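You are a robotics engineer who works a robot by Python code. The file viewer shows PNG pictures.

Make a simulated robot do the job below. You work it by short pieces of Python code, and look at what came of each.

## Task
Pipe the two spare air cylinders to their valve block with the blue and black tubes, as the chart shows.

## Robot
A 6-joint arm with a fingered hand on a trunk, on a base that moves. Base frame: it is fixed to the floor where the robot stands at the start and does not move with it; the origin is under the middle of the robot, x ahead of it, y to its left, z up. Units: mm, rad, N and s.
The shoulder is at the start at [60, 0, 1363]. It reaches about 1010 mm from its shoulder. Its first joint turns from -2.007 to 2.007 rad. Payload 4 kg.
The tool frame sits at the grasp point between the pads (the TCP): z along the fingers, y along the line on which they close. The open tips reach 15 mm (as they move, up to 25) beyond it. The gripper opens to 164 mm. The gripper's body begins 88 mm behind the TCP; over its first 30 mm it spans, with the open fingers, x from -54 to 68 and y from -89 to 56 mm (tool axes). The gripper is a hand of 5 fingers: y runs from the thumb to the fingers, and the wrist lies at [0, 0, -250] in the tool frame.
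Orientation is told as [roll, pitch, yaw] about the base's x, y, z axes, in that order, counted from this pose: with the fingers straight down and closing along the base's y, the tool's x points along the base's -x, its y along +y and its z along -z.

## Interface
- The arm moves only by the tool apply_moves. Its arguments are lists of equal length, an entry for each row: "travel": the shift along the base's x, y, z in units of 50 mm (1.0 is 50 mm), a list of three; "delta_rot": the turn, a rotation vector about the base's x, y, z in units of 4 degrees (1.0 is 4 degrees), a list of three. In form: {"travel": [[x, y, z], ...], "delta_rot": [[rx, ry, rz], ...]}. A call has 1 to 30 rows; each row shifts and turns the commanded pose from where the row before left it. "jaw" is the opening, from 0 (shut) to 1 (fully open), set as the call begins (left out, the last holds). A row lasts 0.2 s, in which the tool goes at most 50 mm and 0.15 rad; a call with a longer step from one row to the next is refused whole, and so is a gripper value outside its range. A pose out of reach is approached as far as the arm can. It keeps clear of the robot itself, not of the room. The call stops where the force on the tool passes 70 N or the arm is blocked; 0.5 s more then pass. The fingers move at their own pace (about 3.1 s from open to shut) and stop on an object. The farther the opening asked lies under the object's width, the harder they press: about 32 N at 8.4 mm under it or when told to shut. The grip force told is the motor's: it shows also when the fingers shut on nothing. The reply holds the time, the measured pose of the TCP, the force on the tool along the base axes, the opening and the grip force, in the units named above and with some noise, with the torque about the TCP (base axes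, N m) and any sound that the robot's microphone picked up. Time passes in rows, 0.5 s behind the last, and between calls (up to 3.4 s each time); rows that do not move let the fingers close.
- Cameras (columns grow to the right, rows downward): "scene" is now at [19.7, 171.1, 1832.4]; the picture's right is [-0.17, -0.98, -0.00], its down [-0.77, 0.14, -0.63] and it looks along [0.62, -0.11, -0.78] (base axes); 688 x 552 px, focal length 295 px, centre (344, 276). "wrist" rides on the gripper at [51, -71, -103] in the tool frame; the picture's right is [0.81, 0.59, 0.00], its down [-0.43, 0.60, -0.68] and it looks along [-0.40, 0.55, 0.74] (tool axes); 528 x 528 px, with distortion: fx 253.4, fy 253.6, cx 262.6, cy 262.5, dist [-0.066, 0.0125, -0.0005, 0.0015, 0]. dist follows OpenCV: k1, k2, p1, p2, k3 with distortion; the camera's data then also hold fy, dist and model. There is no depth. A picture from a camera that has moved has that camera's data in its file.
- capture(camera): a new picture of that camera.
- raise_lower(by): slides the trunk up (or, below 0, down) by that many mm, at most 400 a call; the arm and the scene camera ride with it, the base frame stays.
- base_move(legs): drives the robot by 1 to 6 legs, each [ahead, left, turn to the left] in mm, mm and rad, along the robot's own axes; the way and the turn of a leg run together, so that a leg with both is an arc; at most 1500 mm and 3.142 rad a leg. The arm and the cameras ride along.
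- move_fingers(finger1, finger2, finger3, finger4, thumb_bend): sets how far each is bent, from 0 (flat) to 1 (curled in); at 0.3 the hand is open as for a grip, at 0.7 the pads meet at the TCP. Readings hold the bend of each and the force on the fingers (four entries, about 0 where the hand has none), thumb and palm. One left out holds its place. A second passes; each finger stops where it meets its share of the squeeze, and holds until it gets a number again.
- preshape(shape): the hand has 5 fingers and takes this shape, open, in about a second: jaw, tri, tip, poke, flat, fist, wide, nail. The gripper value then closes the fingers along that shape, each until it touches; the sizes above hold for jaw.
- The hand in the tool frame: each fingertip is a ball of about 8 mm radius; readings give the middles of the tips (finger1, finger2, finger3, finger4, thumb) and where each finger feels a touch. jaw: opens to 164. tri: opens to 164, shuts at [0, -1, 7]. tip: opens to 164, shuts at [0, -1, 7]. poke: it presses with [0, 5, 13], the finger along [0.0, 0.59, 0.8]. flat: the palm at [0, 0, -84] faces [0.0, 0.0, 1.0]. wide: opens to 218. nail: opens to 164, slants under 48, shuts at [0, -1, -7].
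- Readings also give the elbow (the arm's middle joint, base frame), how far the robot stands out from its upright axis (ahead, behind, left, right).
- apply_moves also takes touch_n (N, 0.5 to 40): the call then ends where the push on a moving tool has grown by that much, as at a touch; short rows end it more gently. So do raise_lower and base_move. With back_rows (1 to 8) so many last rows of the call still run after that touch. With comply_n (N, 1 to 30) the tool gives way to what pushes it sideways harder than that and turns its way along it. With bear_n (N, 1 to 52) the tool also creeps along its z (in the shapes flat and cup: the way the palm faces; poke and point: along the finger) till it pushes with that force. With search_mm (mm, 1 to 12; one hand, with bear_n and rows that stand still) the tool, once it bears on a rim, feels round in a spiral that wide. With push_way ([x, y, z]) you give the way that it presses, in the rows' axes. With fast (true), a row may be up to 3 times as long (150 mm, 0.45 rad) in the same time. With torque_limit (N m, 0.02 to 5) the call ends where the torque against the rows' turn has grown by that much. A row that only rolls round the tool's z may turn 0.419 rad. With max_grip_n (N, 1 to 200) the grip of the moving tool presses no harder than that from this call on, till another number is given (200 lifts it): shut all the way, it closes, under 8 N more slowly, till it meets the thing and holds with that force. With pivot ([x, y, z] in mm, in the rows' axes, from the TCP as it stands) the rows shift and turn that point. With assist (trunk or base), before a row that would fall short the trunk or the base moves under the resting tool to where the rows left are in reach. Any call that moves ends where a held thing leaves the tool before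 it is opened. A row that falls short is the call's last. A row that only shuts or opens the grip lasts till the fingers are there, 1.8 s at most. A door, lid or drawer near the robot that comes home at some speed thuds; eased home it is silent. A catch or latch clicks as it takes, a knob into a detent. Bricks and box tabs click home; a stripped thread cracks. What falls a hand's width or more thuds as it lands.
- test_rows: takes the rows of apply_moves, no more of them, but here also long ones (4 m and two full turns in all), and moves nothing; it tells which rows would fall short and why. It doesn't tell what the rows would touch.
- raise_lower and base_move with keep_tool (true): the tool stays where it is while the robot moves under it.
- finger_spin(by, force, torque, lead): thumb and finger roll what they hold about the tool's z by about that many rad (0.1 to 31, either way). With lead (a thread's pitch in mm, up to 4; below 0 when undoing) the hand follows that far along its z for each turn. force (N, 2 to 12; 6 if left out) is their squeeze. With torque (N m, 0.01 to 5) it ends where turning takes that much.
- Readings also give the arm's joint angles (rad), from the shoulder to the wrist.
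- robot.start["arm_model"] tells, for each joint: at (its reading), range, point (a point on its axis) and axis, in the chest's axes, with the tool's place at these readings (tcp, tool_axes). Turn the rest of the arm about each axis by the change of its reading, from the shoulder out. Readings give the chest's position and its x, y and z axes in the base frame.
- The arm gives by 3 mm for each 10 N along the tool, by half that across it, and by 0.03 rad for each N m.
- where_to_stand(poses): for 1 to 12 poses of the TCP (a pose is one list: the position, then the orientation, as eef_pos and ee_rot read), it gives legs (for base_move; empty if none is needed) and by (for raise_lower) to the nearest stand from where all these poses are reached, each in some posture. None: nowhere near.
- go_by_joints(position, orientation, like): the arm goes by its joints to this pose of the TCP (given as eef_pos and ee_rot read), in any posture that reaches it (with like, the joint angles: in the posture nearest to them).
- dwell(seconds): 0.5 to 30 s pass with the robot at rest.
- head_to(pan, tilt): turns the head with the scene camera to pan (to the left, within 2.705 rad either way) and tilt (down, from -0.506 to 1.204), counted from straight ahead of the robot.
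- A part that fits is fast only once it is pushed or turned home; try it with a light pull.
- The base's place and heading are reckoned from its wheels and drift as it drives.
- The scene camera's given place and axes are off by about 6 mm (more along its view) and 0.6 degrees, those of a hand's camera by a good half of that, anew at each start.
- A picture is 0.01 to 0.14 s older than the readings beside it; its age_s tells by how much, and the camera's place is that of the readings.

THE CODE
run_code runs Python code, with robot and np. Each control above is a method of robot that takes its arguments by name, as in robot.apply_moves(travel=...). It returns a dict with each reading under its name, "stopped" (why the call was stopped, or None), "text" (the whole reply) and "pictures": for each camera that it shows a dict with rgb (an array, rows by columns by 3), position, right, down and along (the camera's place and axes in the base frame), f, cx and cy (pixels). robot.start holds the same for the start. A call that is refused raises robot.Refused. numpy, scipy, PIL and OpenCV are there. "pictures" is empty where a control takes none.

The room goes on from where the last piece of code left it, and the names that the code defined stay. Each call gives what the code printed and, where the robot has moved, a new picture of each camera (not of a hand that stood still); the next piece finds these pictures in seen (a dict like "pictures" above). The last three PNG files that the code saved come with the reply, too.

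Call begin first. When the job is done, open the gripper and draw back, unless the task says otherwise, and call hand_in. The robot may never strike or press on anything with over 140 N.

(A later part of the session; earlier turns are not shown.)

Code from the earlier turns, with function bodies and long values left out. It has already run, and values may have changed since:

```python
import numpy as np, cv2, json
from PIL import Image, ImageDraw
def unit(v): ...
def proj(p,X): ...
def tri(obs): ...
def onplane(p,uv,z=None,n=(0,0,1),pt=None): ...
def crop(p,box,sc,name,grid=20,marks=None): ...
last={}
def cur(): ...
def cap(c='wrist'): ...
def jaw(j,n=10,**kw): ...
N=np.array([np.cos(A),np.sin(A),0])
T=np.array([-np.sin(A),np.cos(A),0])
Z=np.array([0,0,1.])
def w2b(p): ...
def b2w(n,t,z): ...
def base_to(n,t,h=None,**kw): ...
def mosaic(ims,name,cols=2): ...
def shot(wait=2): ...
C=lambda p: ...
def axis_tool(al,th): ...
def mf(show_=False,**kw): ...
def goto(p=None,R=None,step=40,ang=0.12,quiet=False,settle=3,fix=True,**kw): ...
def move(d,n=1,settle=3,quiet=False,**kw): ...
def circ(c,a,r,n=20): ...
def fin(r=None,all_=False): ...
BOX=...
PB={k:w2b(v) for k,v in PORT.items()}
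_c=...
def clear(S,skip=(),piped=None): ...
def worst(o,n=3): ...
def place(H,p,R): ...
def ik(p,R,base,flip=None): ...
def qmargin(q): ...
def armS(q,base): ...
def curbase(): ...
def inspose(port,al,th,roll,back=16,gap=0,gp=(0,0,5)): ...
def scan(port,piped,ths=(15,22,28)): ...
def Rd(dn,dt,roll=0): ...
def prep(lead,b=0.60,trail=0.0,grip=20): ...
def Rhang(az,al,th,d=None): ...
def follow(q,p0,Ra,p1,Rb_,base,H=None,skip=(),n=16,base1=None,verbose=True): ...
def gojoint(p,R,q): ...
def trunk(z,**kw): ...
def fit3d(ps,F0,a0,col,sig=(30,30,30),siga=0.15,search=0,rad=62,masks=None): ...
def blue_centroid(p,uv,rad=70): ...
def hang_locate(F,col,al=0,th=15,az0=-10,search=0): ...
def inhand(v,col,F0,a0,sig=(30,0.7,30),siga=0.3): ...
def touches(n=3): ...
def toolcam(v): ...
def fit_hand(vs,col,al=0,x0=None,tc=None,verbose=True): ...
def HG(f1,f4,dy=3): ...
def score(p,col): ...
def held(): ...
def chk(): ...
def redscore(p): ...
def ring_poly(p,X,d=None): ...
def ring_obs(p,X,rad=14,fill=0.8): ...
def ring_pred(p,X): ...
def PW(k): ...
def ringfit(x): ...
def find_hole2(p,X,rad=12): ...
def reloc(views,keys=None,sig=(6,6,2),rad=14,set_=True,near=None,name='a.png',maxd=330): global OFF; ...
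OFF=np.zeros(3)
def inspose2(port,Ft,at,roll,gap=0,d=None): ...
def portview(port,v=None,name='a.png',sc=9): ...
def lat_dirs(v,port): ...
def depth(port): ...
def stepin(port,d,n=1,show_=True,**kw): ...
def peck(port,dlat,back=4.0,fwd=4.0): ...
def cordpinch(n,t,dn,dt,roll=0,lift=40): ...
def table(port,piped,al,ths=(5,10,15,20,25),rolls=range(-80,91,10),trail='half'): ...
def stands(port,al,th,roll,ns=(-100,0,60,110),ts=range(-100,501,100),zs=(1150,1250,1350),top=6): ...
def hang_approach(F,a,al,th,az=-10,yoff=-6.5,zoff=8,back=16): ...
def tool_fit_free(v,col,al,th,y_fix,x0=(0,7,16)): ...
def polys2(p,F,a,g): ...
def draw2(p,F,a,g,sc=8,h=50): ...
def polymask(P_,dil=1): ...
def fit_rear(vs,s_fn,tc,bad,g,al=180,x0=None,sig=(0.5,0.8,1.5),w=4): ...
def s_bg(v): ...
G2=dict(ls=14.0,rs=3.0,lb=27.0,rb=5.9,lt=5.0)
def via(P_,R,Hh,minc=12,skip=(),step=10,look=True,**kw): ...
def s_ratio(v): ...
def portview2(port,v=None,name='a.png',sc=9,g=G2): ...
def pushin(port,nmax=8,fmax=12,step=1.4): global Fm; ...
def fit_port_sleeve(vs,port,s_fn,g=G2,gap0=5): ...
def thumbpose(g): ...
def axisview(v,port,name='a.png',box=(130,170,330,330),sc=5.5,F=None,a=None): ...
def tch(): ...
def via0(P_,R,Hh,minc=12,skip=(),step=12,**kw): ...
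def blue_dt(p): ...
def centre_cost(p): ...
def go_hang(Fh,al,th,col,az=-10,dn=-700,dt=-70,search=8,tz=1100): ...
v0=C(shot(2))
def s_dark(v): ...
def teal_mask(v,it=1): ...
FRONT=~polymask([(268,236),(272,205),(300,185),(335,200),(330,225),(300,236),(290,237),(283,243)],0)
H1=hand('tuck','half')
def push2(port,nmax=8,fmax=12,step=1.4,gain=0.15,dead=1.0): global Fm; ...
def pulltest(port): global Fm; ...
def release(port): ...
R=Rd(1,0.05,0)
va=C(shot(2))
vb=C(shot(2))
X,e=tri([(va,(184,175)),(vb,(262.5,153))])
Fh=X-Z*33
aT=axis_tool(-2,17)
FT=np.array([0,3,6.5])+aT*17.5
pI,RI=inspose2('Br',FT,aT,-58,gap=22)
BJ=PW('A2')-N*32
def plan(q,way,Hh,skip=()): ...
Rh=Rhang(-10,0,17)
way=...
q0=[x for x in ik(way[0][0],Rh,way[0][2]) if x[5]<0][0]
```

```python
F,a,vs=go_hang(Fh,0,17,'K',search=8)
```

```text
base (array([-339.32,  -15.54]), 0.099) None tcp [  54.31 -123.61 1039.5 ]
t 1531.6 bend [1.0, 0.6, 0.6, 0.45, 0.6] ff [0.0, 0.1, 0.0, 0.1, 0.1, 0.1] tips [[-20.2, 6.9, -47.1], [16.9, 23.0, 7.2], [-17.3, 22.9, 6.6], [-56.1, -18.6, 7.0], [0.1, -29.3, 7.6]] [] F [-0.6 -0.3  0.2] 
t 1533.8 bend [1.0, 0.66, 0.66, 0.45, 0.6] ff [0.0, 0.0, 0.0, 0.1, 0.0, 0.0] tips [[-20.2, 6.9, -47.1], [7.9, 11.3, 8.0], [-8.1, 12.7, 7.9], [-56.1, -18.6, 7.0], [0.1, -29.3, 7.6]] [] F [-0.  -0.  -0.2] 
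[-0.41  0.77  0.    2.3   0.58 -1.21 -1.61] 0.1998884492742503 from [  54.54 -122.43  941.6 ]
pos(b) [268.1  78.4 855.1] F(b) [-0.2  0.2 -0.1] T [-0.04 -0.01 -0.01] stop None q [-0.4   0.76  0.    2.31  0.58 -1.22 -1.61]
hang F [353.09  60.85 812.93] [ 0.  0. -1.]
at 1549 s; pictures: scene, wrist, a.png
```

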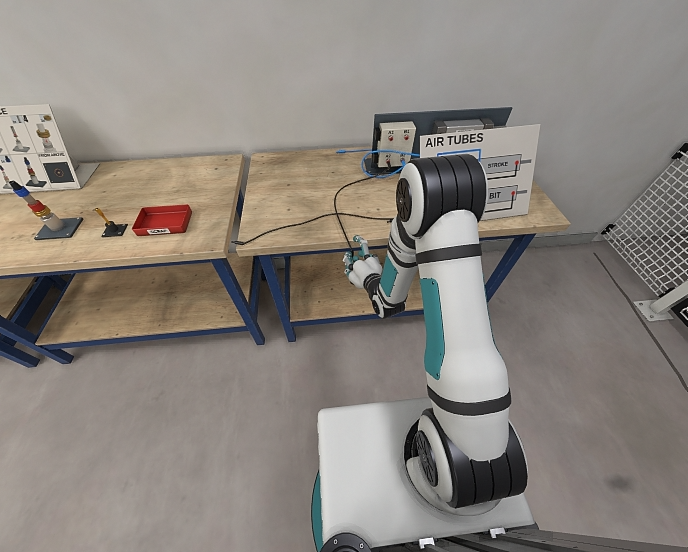

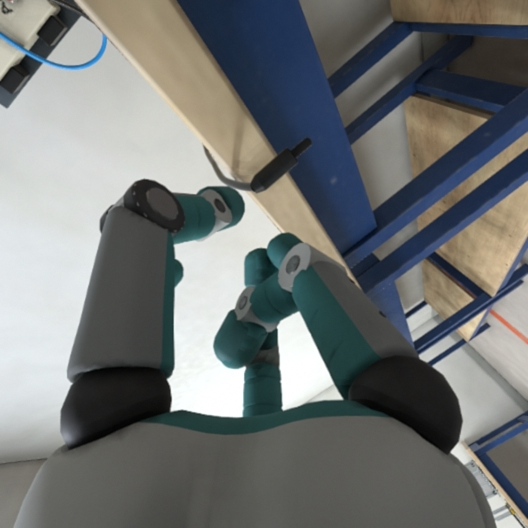

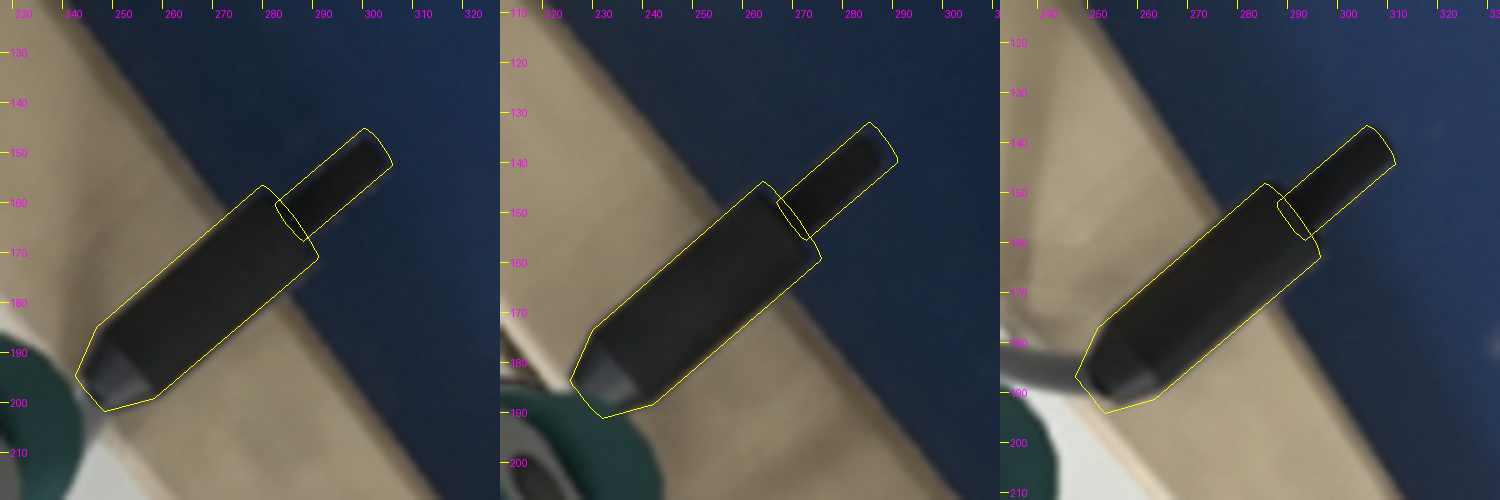

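```python
v,R,tgt=hang_approach(F,a,0,18,yoff=-4.8,zoff=8.5,back=17)
fin()
im=crop(v,(210,175,330,295),6,None,10);im0=crop(v0,(210,175,330,295),6,None,10)
mosaic([im0,im],'a.png',2)
print(tool_fit_free(v0,'K',0,17,-4.8)[2].round(1),tool_fit_free(v,'K',0,18,-4.8)[2].round(1))
```

```text
t 1550.4 bend [1.0, 0.68, 0.68, 0.45, 0.6] ff [0.0, 0.1, 0.0, 0.0, 0.1, 0.0] tips [[6.4, 8.9, 7.3], [-7.5, 9.2, 7.6], [0.1, -29.3, 7.6]] [] F [ 0.1 -0.3  0.1] 
t 1556.1 bend [1.0, 0.68, 0.68, 0.45, 0.6] ff [0.0, 0.1, 0.1, 0.1, 0.0, 0.0] tips [[6.4, 8.9, 7.3], [-7.5, 9.2, 7.6], [0.1, -29.3, 7.6]] [] F [0.1 0.5 0.3] 
[ 7.4  0.6 18.5] [11.1 -4.6 16.3]
at 1556 s; pictures: scene, wrist, a.png
```

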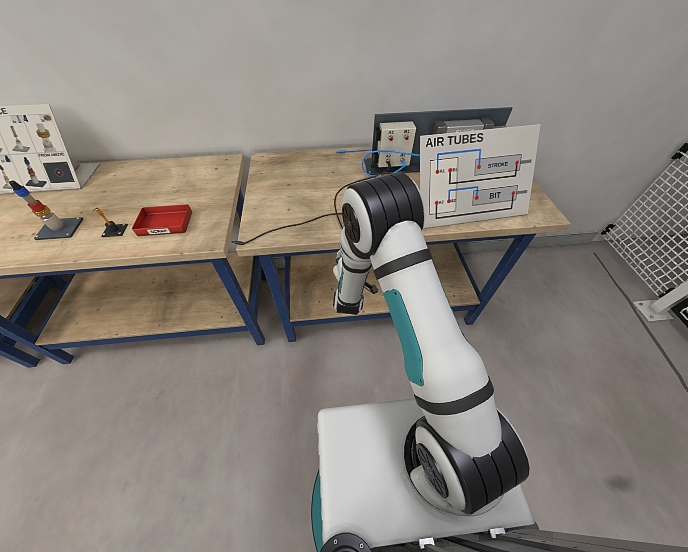

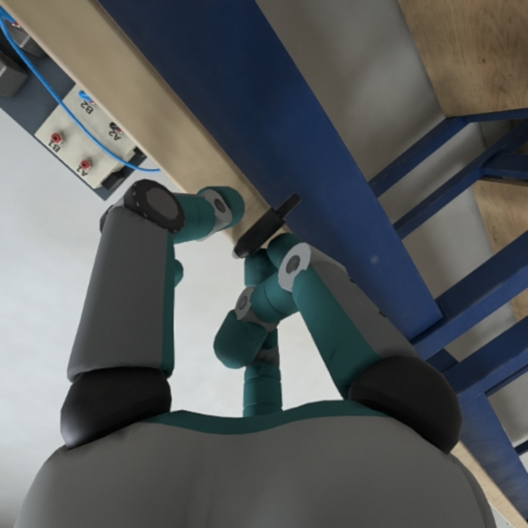

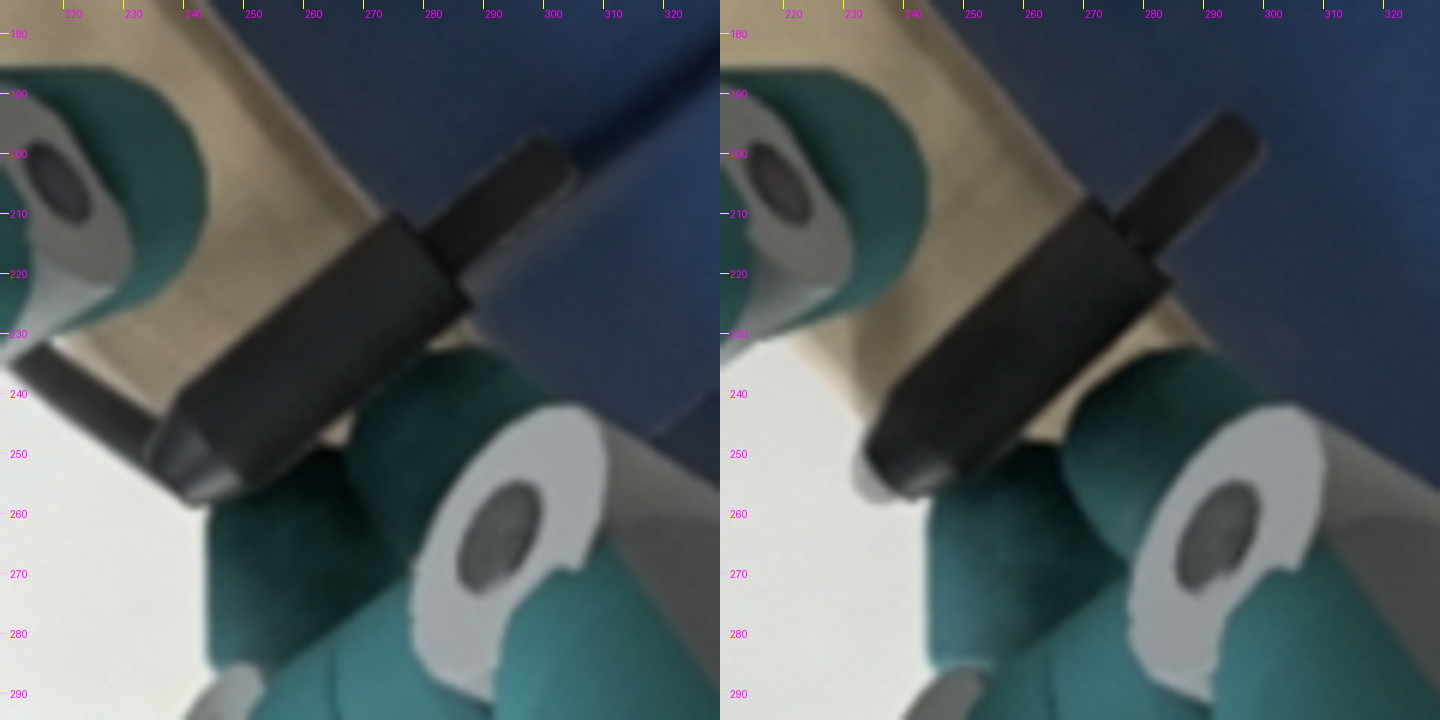

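```python
vv=[]
for i in range(4): vv.append(C(shot(2+i)));print(tool_fit_free(vv[-1],'K',0,18,-4.8)[2].round(1))
mosaic([crop(x,(210,175,330,295),3.3,None,10) for x in vv],'a.png',4)
```

```text
[11.1 -4.6 16.3]
[11.1 -4.6 16.3]
[11.1 -4.6 16.3]
[11.1 -4.6 16.3]
at 1559 s; pictures: scene, wrist, a.png
```

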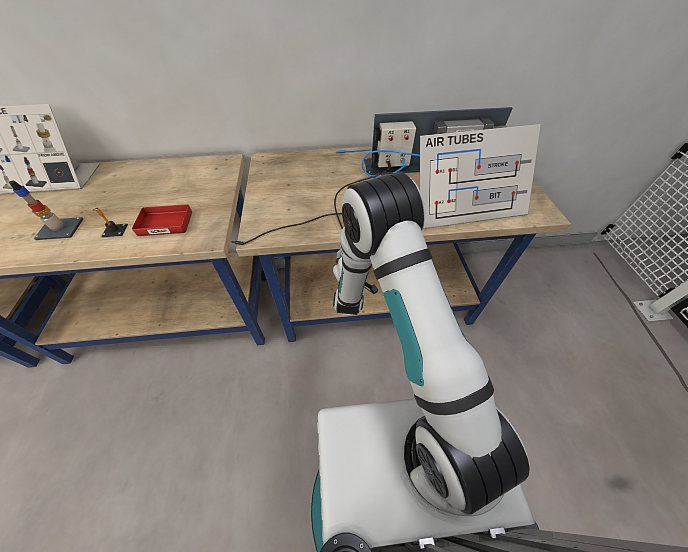

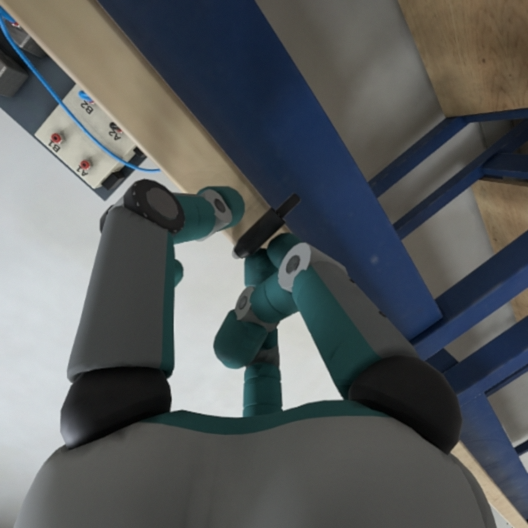

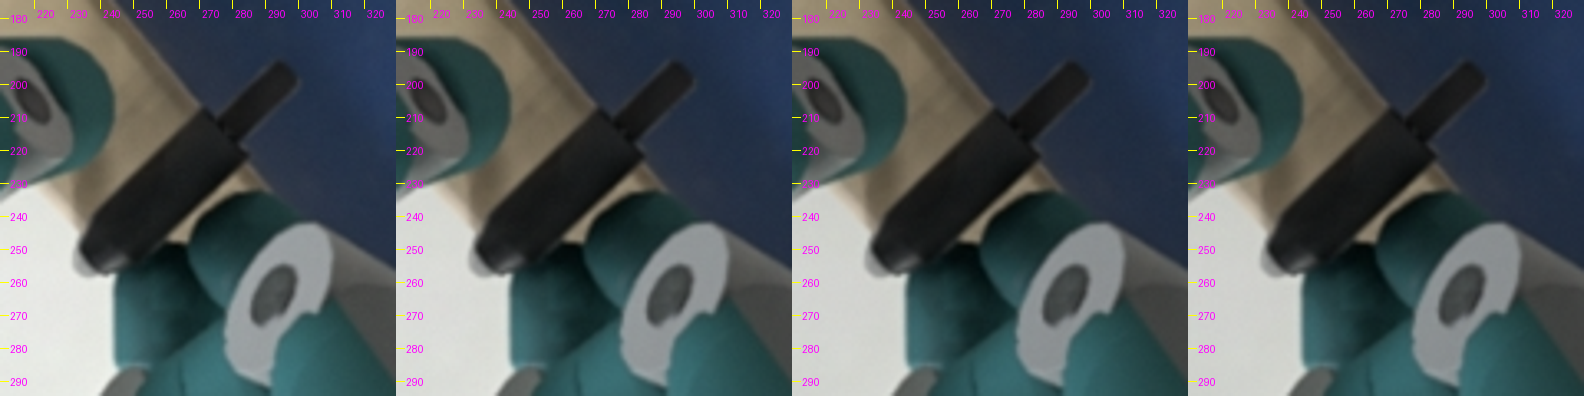

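```python
move(R[:,1]*0.7+unit(R[:,2]*[1,1,0])*0.8,quiet=True,settle=6);v1=C(shot(2))
for i in range(3): mf(thumb_bend=0.70);fin()
chk();p,R=cur()
goto(p+Z*160,R,step=12,quiet=True);chk();fin()
vs=[C(shot(2)),C(shot(1))]
tc=touches(8);print(tc.round(1))
Ft,at,xh=fit_rear(vs,s_dark,tc,FRONT|teal_mask(vs[0]),G2,al=0,x0=[2.5,7,0,17,16],sig=(0.4,0.8,1.0))
mosaic([crop(v1,(210,175,330,295),6,None,10),draw2(toolcam(vs[0]),Ft,at,G2,7.2,50)],'a.png',2)
```

```text
t 1562.6 bend [1.0, 0.67, 0.66, 0.45, 0.7] ff [0.0, 4.3, 5.5, 0.0, 8.0, 0.0] tips [[7.5, 11.8, 8.2], [-7.1, 12.1, 7.2], [0.1, -10.8, 9.2]] ['touch: [-, [5.2, 6.6, 9.0], [-5.5, 6.9, 7.4], -, [-0.7, -5.9, 9.8]]'] F [-0.2  0.1  0.1] 
t 1563.5 bend [1.0, 0.67, 0.67, 0.45, 0.69] ff [0.0, 7.5, 8.5, 0.1, 14.1, 0.1] tips [[7.5, 11.8, 8.2], [-7.1, 12.1, 7.2], [-0.4, -10.3, 6.9]] ['touch: [-, [6.5, 7.2, 9.1], [-5.6, 6.3, 7.3], -, [0.4, -4.8, 8.4]]'] F [ 0.2 -0.  -0. ] 
t 1564.4 bend [1.0, 0.67, 0.67, 0.45, 0.69] ff [0.1, 7.6, 8.6, 0.1, 14.1, 0.1] tips [[7.5, 11.8, 8.2], [-7.1, 12.1, 7.2], [-0.4, -10.3, 6.9]] ['touch: [-, [6.9, 6.9, 8.7], [-5.5, 6.5, 7.8], -, [-0.1, -5.8, 8.1]]'] F [0.3 0.1 0.1] 
t 1567.9 bend [1.0, 0.67, 0.67, 0.45, 0.69] ff [0.0, 7.6, 8.9, 0.0, 14.6, 0.0] tips [[7.5, 11.8, 8.2], [-7.1, 12.1, 7.2], [-0.4, -10.3, 6.9]] ['touch: [-, [5.7, 6.9, 8.4], [-5.8, 6.5, 7.2], -, [0.0, -4.8, 8.1]]'] F [-0.2  0.  -0. ] 
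[[ 4.9  7.   8.9]
 [-5.9  7.   6.9]
 [-0.1 -5.1  8.1]]
prior [1.  8.  0.2] fit y,z,al,th,s [ 1.1  8.7  0.1 22.7 16.2] -932.5
at 1573 s; pictures: scene, wrist, a.png
```

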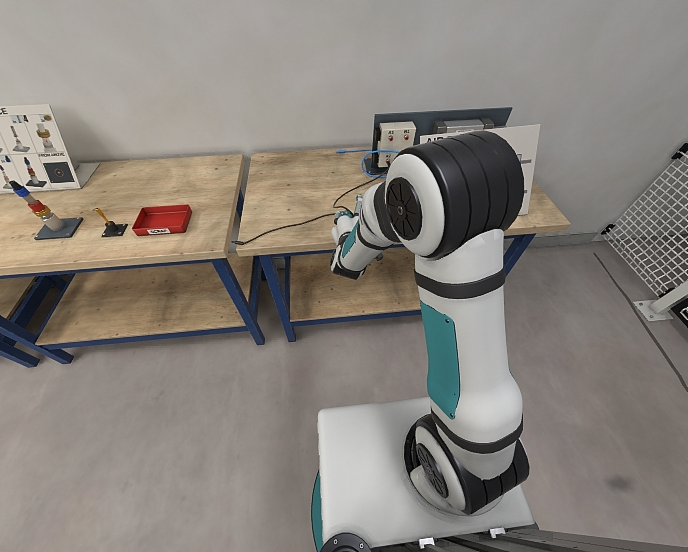

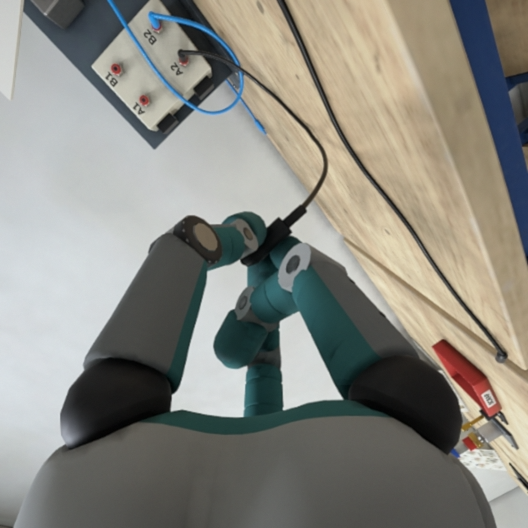

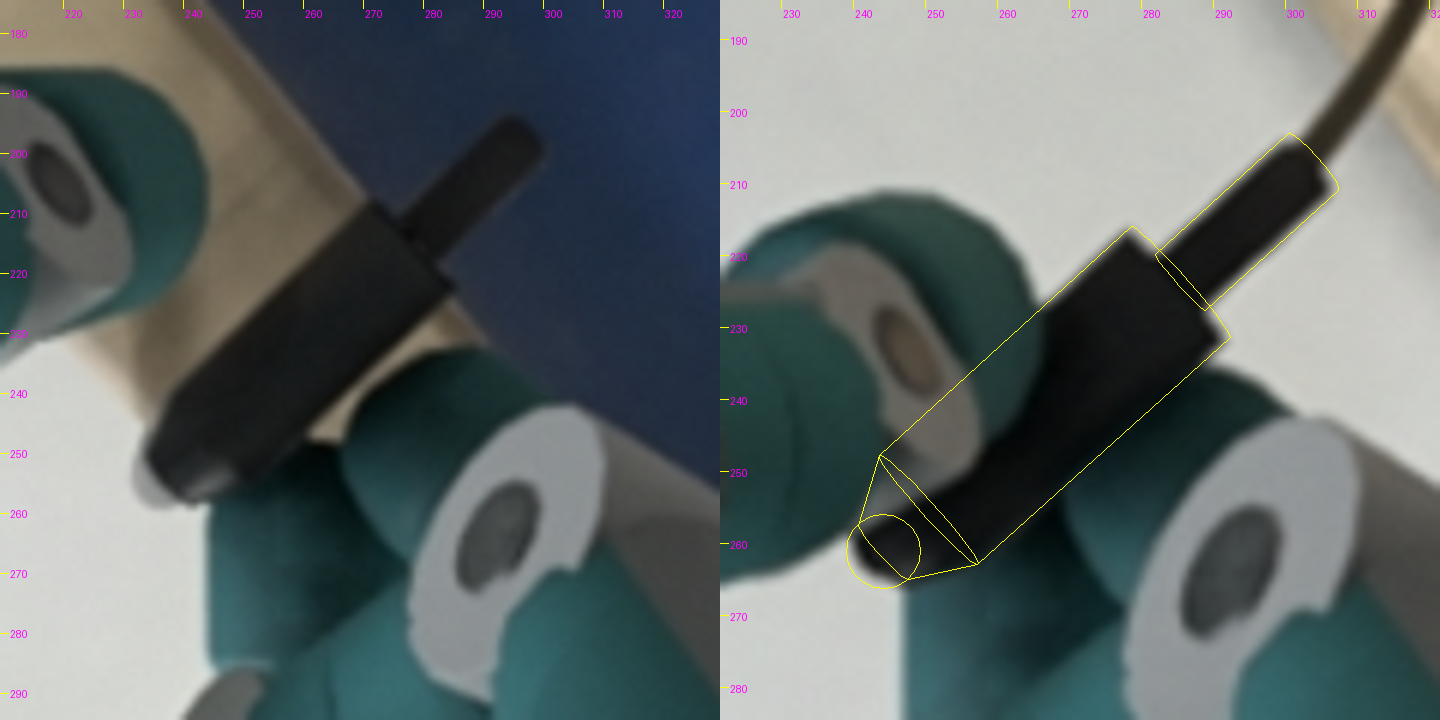

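```python
for roll in (-50,-55,-60,-65,-70):
    o=clear(np.vstack([place(H1,*inspose2('Br',Ft,at,roll,gap=g)) for g in (-3,10,22)]),skip=('Br',));print(roll,worst(o,4))
pI,RI=inspose2('Br',Ft,at,-63,gap=22);print(w2b(pI),w2b(RI[:,2]))
p,Rh=cur();b0=tuple(np.round(curbase()))
bR=(-15,-900,0,1330)
way=[(p,Rh,b0),(p+Z*250,Rh,b0[:3]+(1350,)),(b2w(700,-130,1250),Rh,(5,-205,0,1350)),
 (b2w(700,-480,1250),Rh,(5,-555,0,1350)),(b2w(700,-480,1250),Rh,(-15,-900,0,1350)),(b2w(712,-560,1180),RI,(-15,-900,0,1350)),(b2w(712,-570,1080),RI,(-15,-900,0,1250)),(b2w(710,-565,940),RI,(-15,-900,0,1250)),(pI-T*25,RI,(-15,-900,0,1250)),(pI,RI,(-15,-900,0,1250))]
plan(np.array(last['joint angles']),way,H1)
```

```text
-50 [('cylB', 16.2), ('gusR', 18.2), ('cylS', 28.7), ('Sr', 29.4)]
-55 [('cylB', 16.2), ('gusR', 18.8), ('nutB', 30.5), ('Sr', 30.9)]
-60 [('cylB', 16.2), ('gusR', 19.6), ('nutB', 30.5), ('Sr', 33.2)]
-65 [('cylB', 16.2), ('gusR', 20.4), ('nutB', 30.5), ('rodS', 32.2)]
-70 [('cylB', 16.2), ('gusR', 21.0), ('rodS', 30.1), ('nutB', 30.5)]
[ 699.01 -526.87  930.51] [ 0.39  0.82 -0.42]
[ 347.   66. 1241.] (np.float64(-341.0), np.float64(-11.0), np.float64(-0.0), 1350) tether 520  q [-0.29  0.44  0.    2.21  0.61 -0.83 -1.86] margin 0.36 jump 0.0 [('table', 133.5), ('chart2', 254.4), ('chart1', 272.1)]
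[ 700. -130. 1250.] (5, -205, 0, 1350) tether 324  q [-0.28  0.42  0.    2.19  0.61 -0.8  -1.87] margin 0.36 jump 0.0 [('chart2', 94.4), ('gusL', 164.9), ('panel', 185.9)]
[ 700. -480. 1250.] (5, -555, 0, 1350) tether 473  q [-0.28  0.42  0.    2.19  0.61 -0.8  -1.87] margin 0.37 jump 0.0 [('chart2', 94.4), ('chart1', 112.4), ('gusR', 146.4)]
[ 700. -480. 1250.] (-15, -900, 0, 1350) tether 473  q [-0.83  0.84  0.    1.43  1.45 -0.94 -2.49] margin 0.37 jump 0.08 [('chart2', 98.6), ('chart1', 112.4), ('gusR', 147.5)]
[ 712. -560. 1180.] (-15, -900, 0, 1350) tether 494  q [-0.23  0.83  0.    1.58 -1.38 -0.81 -2.53] margin 0.4 jump 0.19 [('chart2', 45.8), ('chart1', 46.4), ('gusR', 112.6)]
[ 712. -570. 1080.] (-15, -900, 0, 1250) tether 460  q [-0.21  0.83  0.    1.58 -1.39 -0.82 -2.53] margin 0.47 jump 0.0 [('chart1', 21.3), ('chart2', 21.3), ('cylS', 48.0)]
[ 710. -565.  940.] (-15, -900, 0, 1250) tether 429  q [-0.22  1.13  0.    1.45 -1.23 -0.86 -2.75] margin 0.25 jump 0.02 [('chart1', 22.1), ('chart2', 22.1), ('Sr', 36.1)]
[ 699. -552.  931.] (-15, -900, 0, 1250) tether 416  q [-0.25  1.14  0.    1.47 -1.19 -0.86 -2.79] margin 0.21 jump 0.0 [('gusR', 31.1), ('Br', 37.5), ('cylB', 41.4)]
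[ 699. -527.  931.] (-15, -900, 0, 1250) tether 391  q [-0.29  1.15  0.    1.44 -1.16 -0.83 -2.78] margin 0.21 jump 0.0 [('gusR', 20.1), ('Br', 27.3), ('cylB', 41.2)]
at 1573 s; pictures: none, as the robot has not moved
```

```python
def fchk(lim=2.0):
    Fm_=w2b(last.get('mean force',last['contact_force']));chk()
    if np.linalg.norm(Fm_)>lim: raise RuntimeError('force '+str(Fm_))
trunk(1230);fchk()
base_to(-200,-60);fchk()
trunk(1355);fchk()
base_to(0,-200);fchk()
va=cap('scene');vb=C(shot(1));print(w2b(cur()[0]))
base_to(0,-400);fchk();print(w2b(cur()[0]))
vc=C(shot(1))
mosaic([Image.fromarray(x['rgb']) for x in (vb,vc)],'a.png',2)
```

```text
base (array([-201.06,  -55.68]), 0.098) None tcp [ 487.12   21.41 1117.9 ]
base (array([  -4.5 , -198.36]), 0.091) None tcp [ 686.27 -124.18 1248.  ]
[ 686.39 -124.09 1248.  ]
base (array([   5.  , -402.93]), 0.118) None tcp [ 692.62 -314.81 1245.9 ]
[ 692.62 -314.81 1245.9 ]
at 1586 s; pictures: scene, wrist, a.png
```

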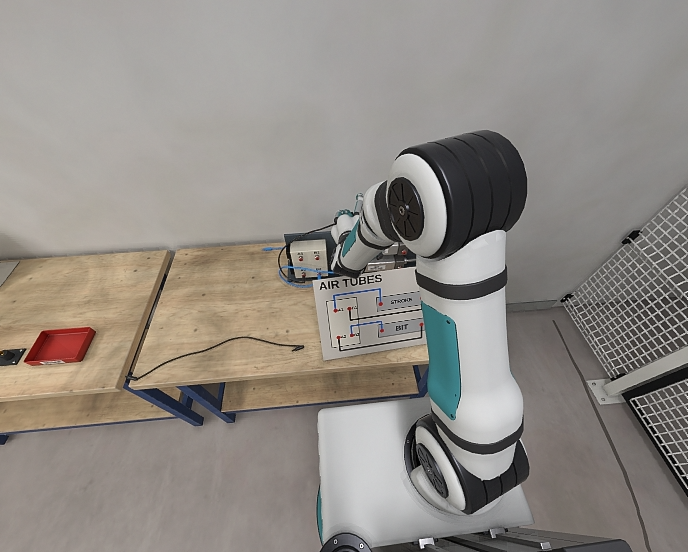

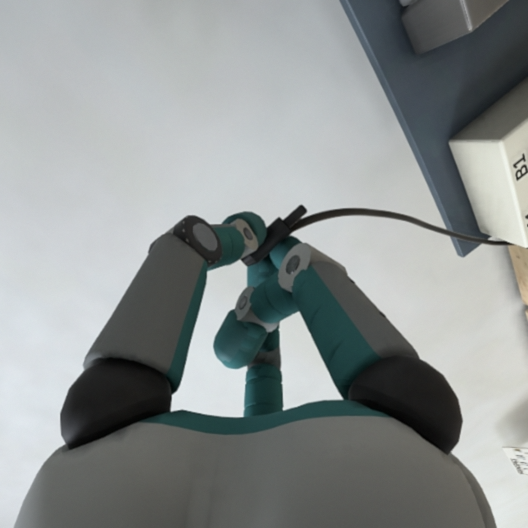

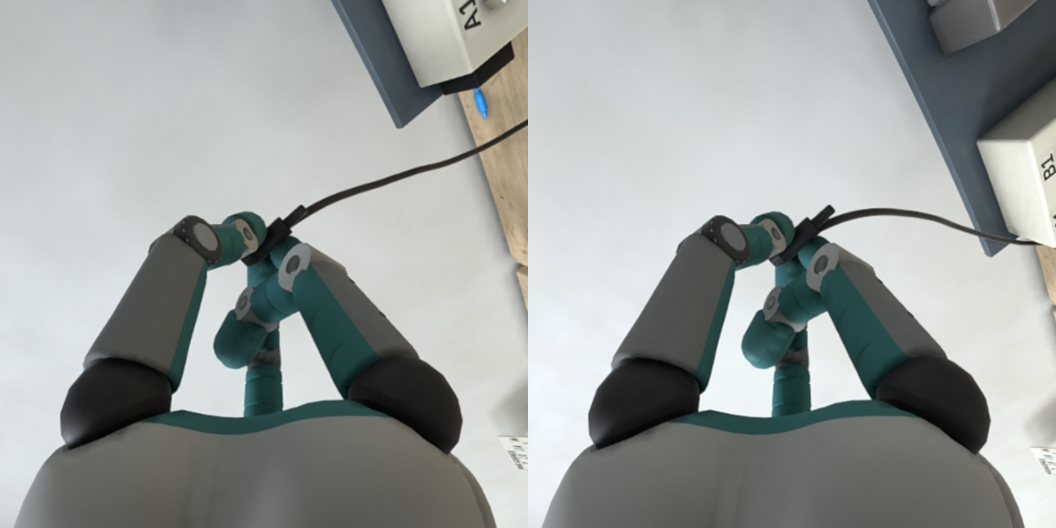

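```python
sc_=cap('scene')
crop(sc_,(255,190,385,310),8,'a.png',10)
for uv in ((588,385),(600,403),(562,303),(688,500)): print(uv,w2b(onplane(sc_,uv,0)).round())
print(last['stands out'])
```

```text
(588, 385) [  469. -1767.     0.]
(600, 403) [  363. -1774.     0.]
(562, 303) [ 1050. -1940.     0.]
(688, 500) [ -108. -1917.     0.]
[723.0, 348.0, 308.0, 308.0]
at 1586 s; pictures: a.png
```

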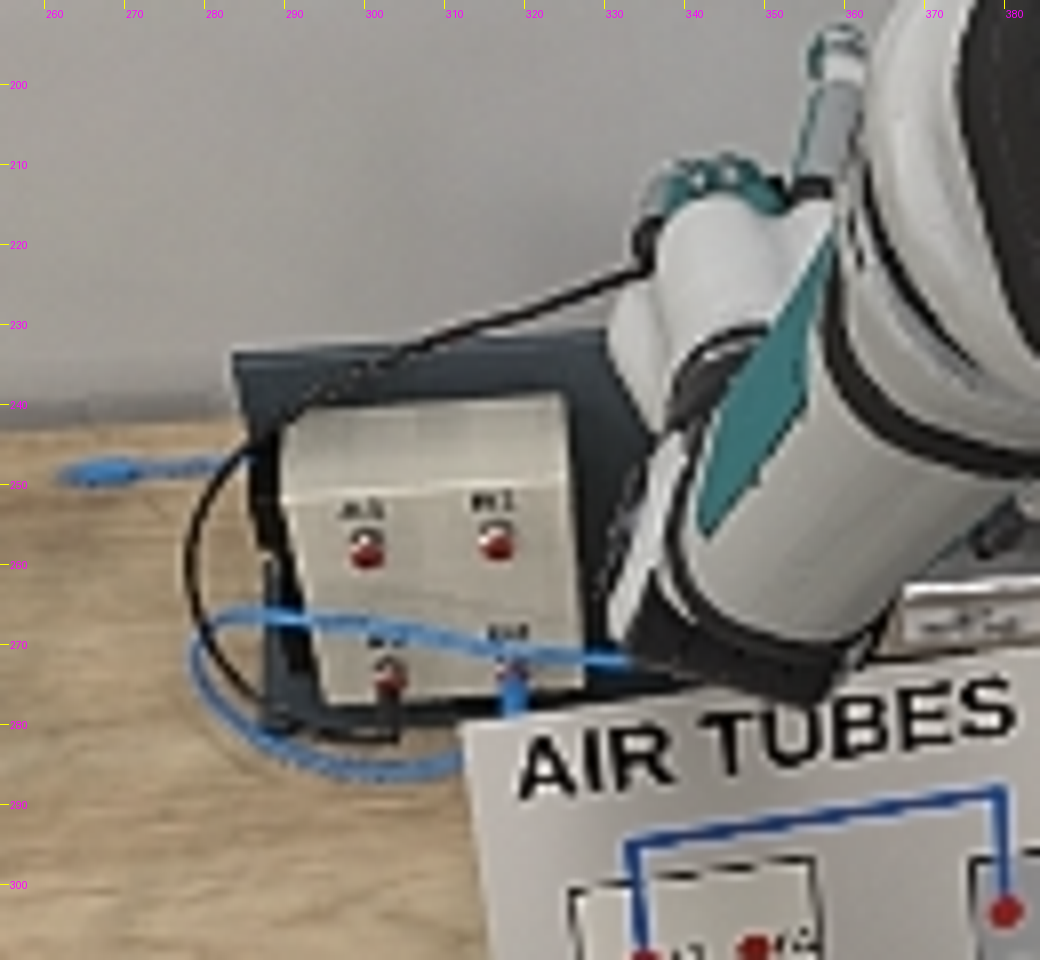

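```python
base_to(-45,-580);fchk();print(w2b(cur()[0]))
va=cap('scene')
base_to(-15,-950,keep_tool=True);fchk();print(w2b(cur()[0]),last['joint angles'])
vb=cap('scene')
ca=proj(va,b2w(740,-250,1050)).astype(int);cb=proj(vb,b2w(740,-250,1050)).astype(int)
mosaic([crop(va,(ca[0]-70,ca[1]-60,ca[0]+70,ca[1]+60),5.5,None,0),crop(vb,(cb[0]-70,cb[1]-60,cb[0]+70,cb[1]+60),5.5,None,0)],'a.png',2)
```

```text
base (array([ -49.65, -580.3 ]), 0.116) None tcp [ 642.52 -486.65 1246.4 ]
[ 642.52 -486.65 1246.4 ]
base (array([ -15.44, -942.17]), 0.113) None tcp [ 642.94 -487.41 1246.5 ]
[ 642.94 -487.41 1246.5 ] [-0.939, 0.815, 0.0, 1.494, 1.489, -1.016, -2.447]
at 1596 s; pictures: scene, wrist, a.png
```

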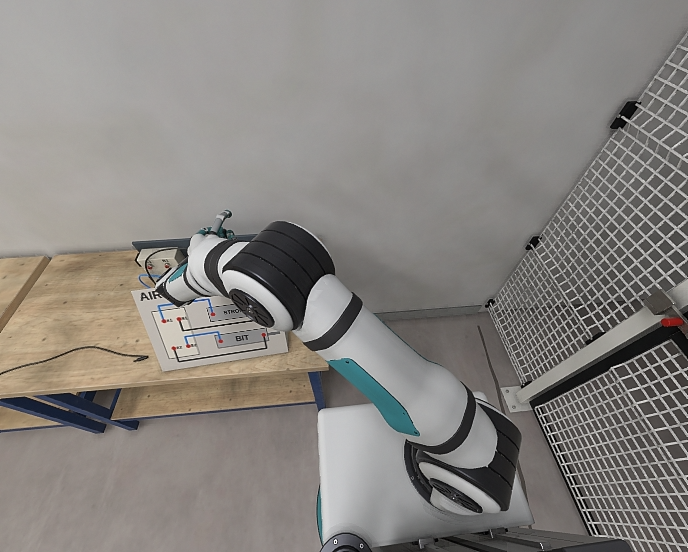

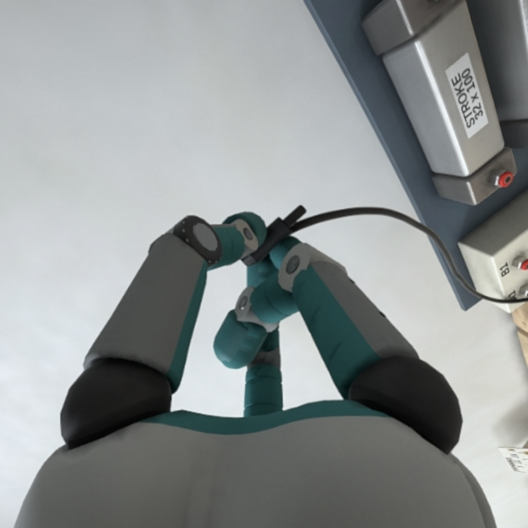

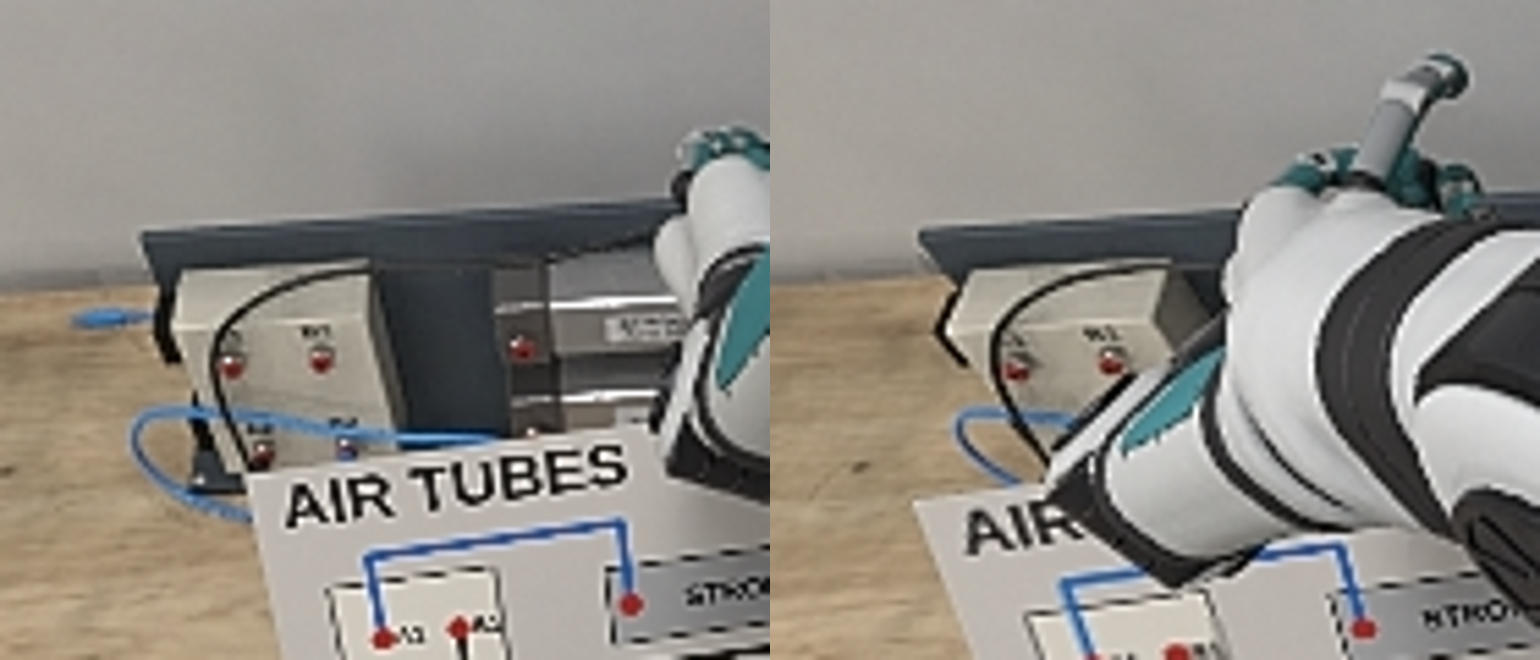

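```python
pI,RI=inspose2('Br',Ft,at,-61,gap=22)
views=[C(shot(1))]
views.append(via(b2w(690,-540,1215),RI,H1,step=12,ang=0.06,minc=35));fchk()
views.append(via(b2w(700,-570,1170),RI,H1,step=12,minc=35));fchk()
reloc(views,rad=18,sig=(12,12,3),maxd=450)
mosaic([crop(v,(130,0,528,398),1.3,None,0,proj(v,[PW(k) for k in PB])) for v in views],'b.png',3)
```

```text
q [-0.35  0.75  0.    1.61 -1.35 -0.69 -2.48] margin 0.36 jump 0.23 [('chart2', 62.7), ('chart1', 63.0), ('gusR', 119.7)]
  q [-0.3   0.83  0.    1.6  -1.32 -0.75 -2.57] margin 0.43 jump 0.01 [('chart1', 58.5), ('chart2', 58.5), ('cylS', 118.3)]
Traceback (most recent call last):
  File "code171", line 5, in <module>
    reloc(views,rad=18,sig=(12,12,3),maxd=450)
    ~~~~~^^^^^^^^^^^^^^^^^^^^^^^^^^^^^^^^^^^^^
  File "code77", line 29, in reloc
    s=least_squares(f,OFF+0.01,jac=lambda x:np.array([(f(x+e*0.3)-f(x-e*0.3))/0.6 for e in np.eye(3)]).T,loss='soft_l1',f_scale=1.5)
  File "code77", line 28, in f
    def f(x): return np.r_[np.concatenate([(proj(p,b2w(*(PB[k]+x)))-uv)/w for p,k,uv,_,w in ob]),(x-OFF)/np.array(sig)]
                           ~~~~~~~~~~~~~~^^^^^^^^^^^^^^^^^^^^^^^^^^^^^^^^^^^^^^^^^^^^^^^^^^^^^^^
ValueError: need at least one array to concatenate
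at 1611 s; pictures: scene, wrist
```

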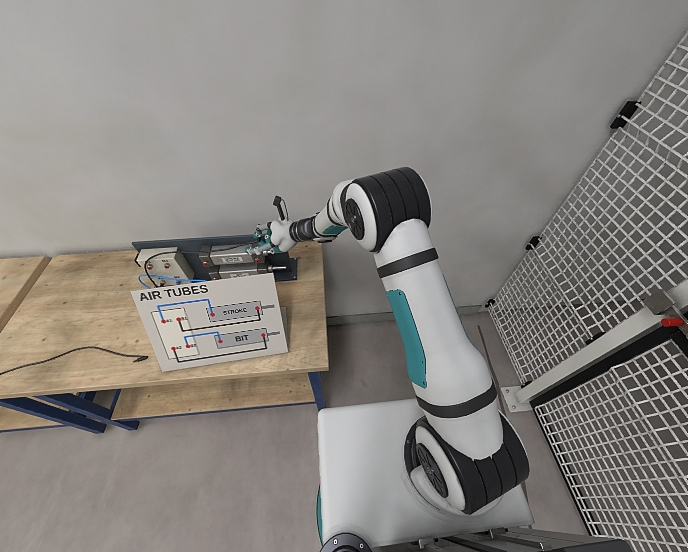

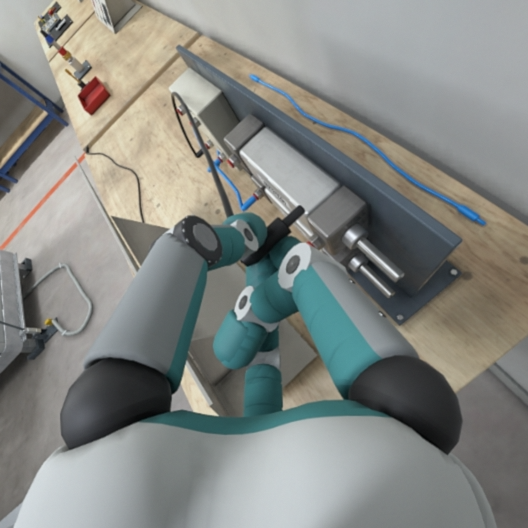

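```python
def overlay(v,box,sc,keys=('block','cylS','cylB','panel','rodS','rodB'),chart=True):
    im=crop(v,box,sc,None,20);d=ImageDraw.Draw(im)
    def ln(A_,B_,col):
        P_=np.array([b2w(*(A_+(B_-A_)*s+OFF)) for s in np.linspace(0,1,12)]);ok=(P_-v['position'])@v['along']>25
        ok&=((P_-v['position'])@v['along'])/np.linalg.norm(P_-v['position'],axis=1)>0.5
        if ok.sum()<2: return
        d.line([((u+0.5-box[0])*sc,(w+0.5-box[1])*sc) for u,w in proj(v,P_[ok])],fill=col)
    for k in keys:
        c,h=BOX[k]
        for ax in range(3):
            for s1 in (-1,1):
                for s2 in (-1,1):
                    o=np.zeros(3);o[(ax+1)%3]=s1;o[(ax+2)%3]=s2;e=np.eye(3)[ax]
                    if o[0]>0: continue
                    ln(c+h*(o-e),c+h*(o+e),(255,255,0))
    if chart:
        for i,j in ((0,1),(1,2),(2,3),(3,0),(0,4),(4,5),(5,1)): ln(_c[i],_c[j],(255,0,255))
    for k in PB:
        if (PW(k)-v['position'])@v['along']<30: continue
        q=[((u+0.5-box[0])*sc,(w+0.5-box[1])*sc) for u,w in proj(v,circ(PW(k)+N*2.8,N,7.4))];d.line(q+[q[0]],fill=(0,255,0))
    return im
mosaic([overlay(views[0],(330,0,528,330),2.9),overlay(views[2],(140,40,480,370),2.9)],'a.png',2)
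```

```text
at 1611 s; pictures: a.png
```

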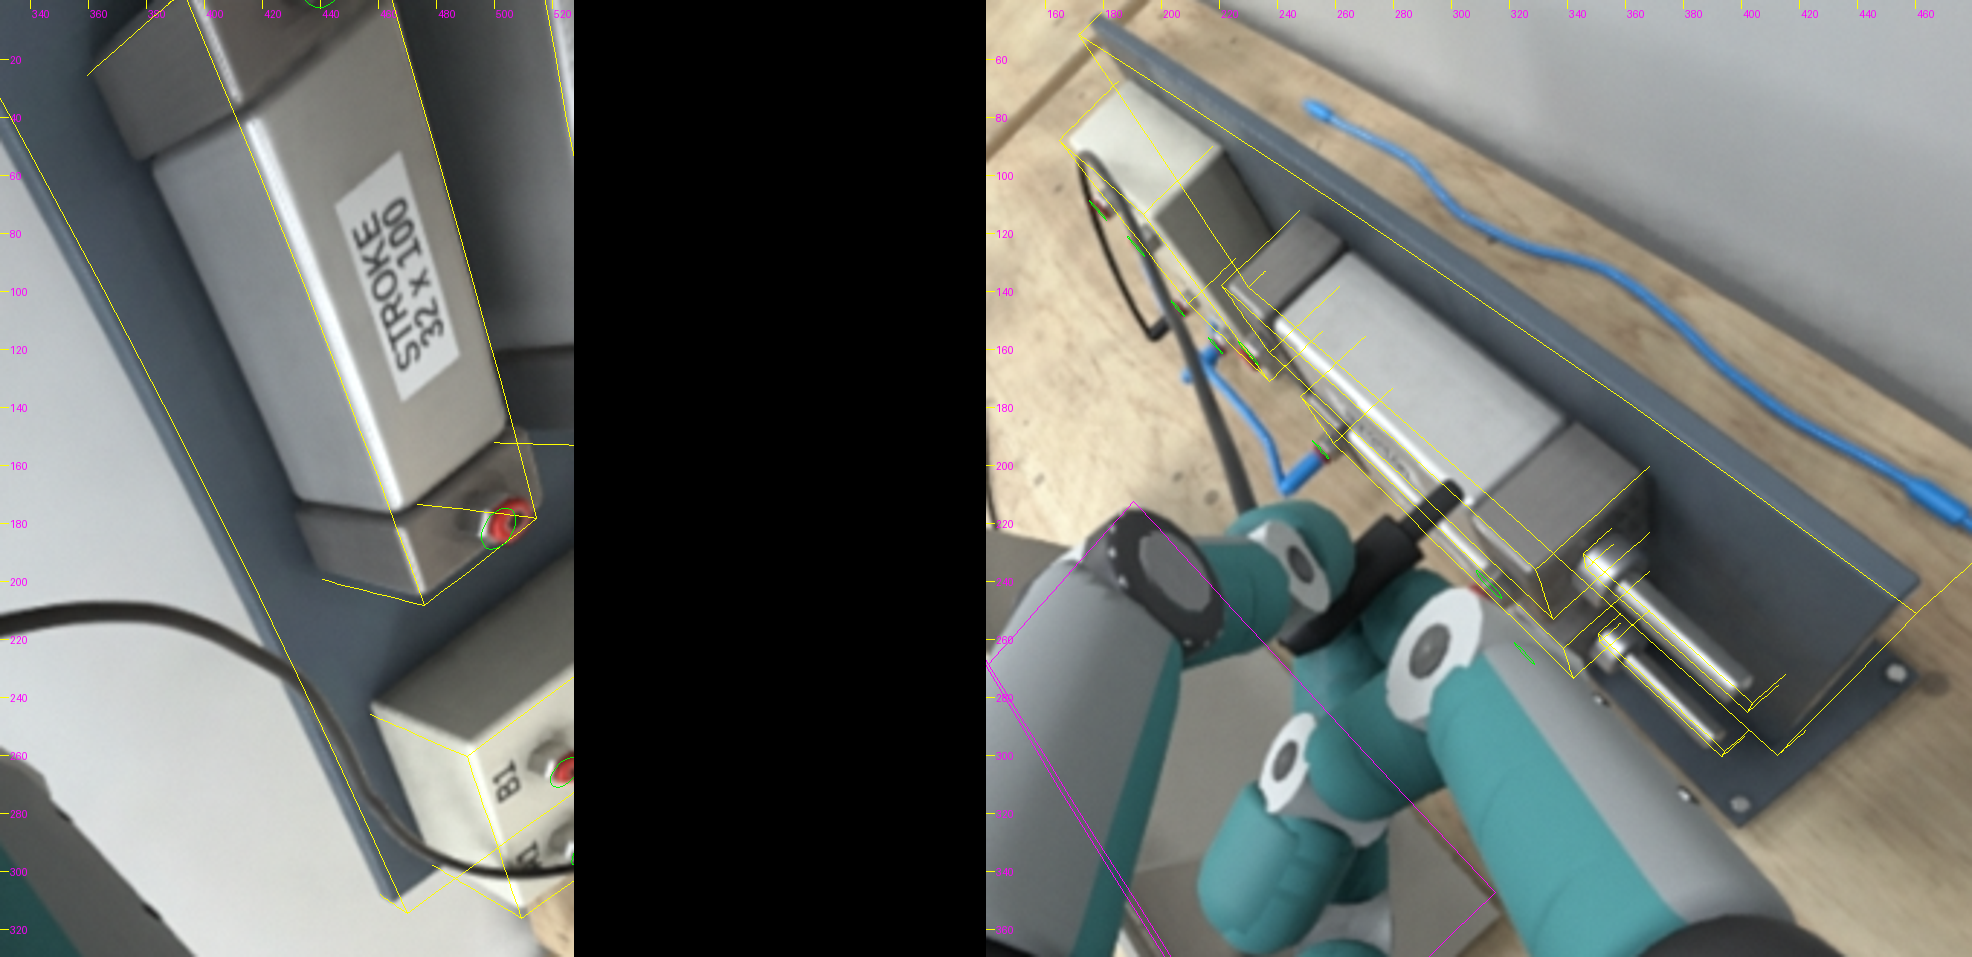

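```python
trunk(1270,keep_tool=True);fchk()
views=[]
views.append(via(b2w(708,-575,1080),RI,H1,step=10,minc=15));fchk()
views.append(via(b2w(706,-575,1000),RI,H1,step=10,minc=15));fchk()
views.append(via(b2w(695,-570,935),RI,H1,step=10,minc=15));fchk()
mosaic([overlay(v,(130,30,460,360),1.6,keys=(),chart=True) for v in views],'a.png',3)
```

```text
q [-0.29  0.86  0.    1.56 -1.34 -0.75 -2.56] margin 0.44 jump 0.02 [('chart1', 17.0), ('chart2', 17.0), ('cylS', 54.2)]
  q [-0.29  1.03  0.    1.5  -1.23 -0.78 -2.71] margin 0.3 jump 0.01 [('chart1', 19.8), ('chart2', 19.8), ('Sr', 44.5)]
  q [-0.3   1.16  0.    1.45 -1.14 -0.81 -2.82] margin 0.18 jump 0.01 [('gusR', 40.6), ('Sr', 47.2), ('cylS', 50.5)]
at 1624 s; pictures: scene, wrist, a.png
```

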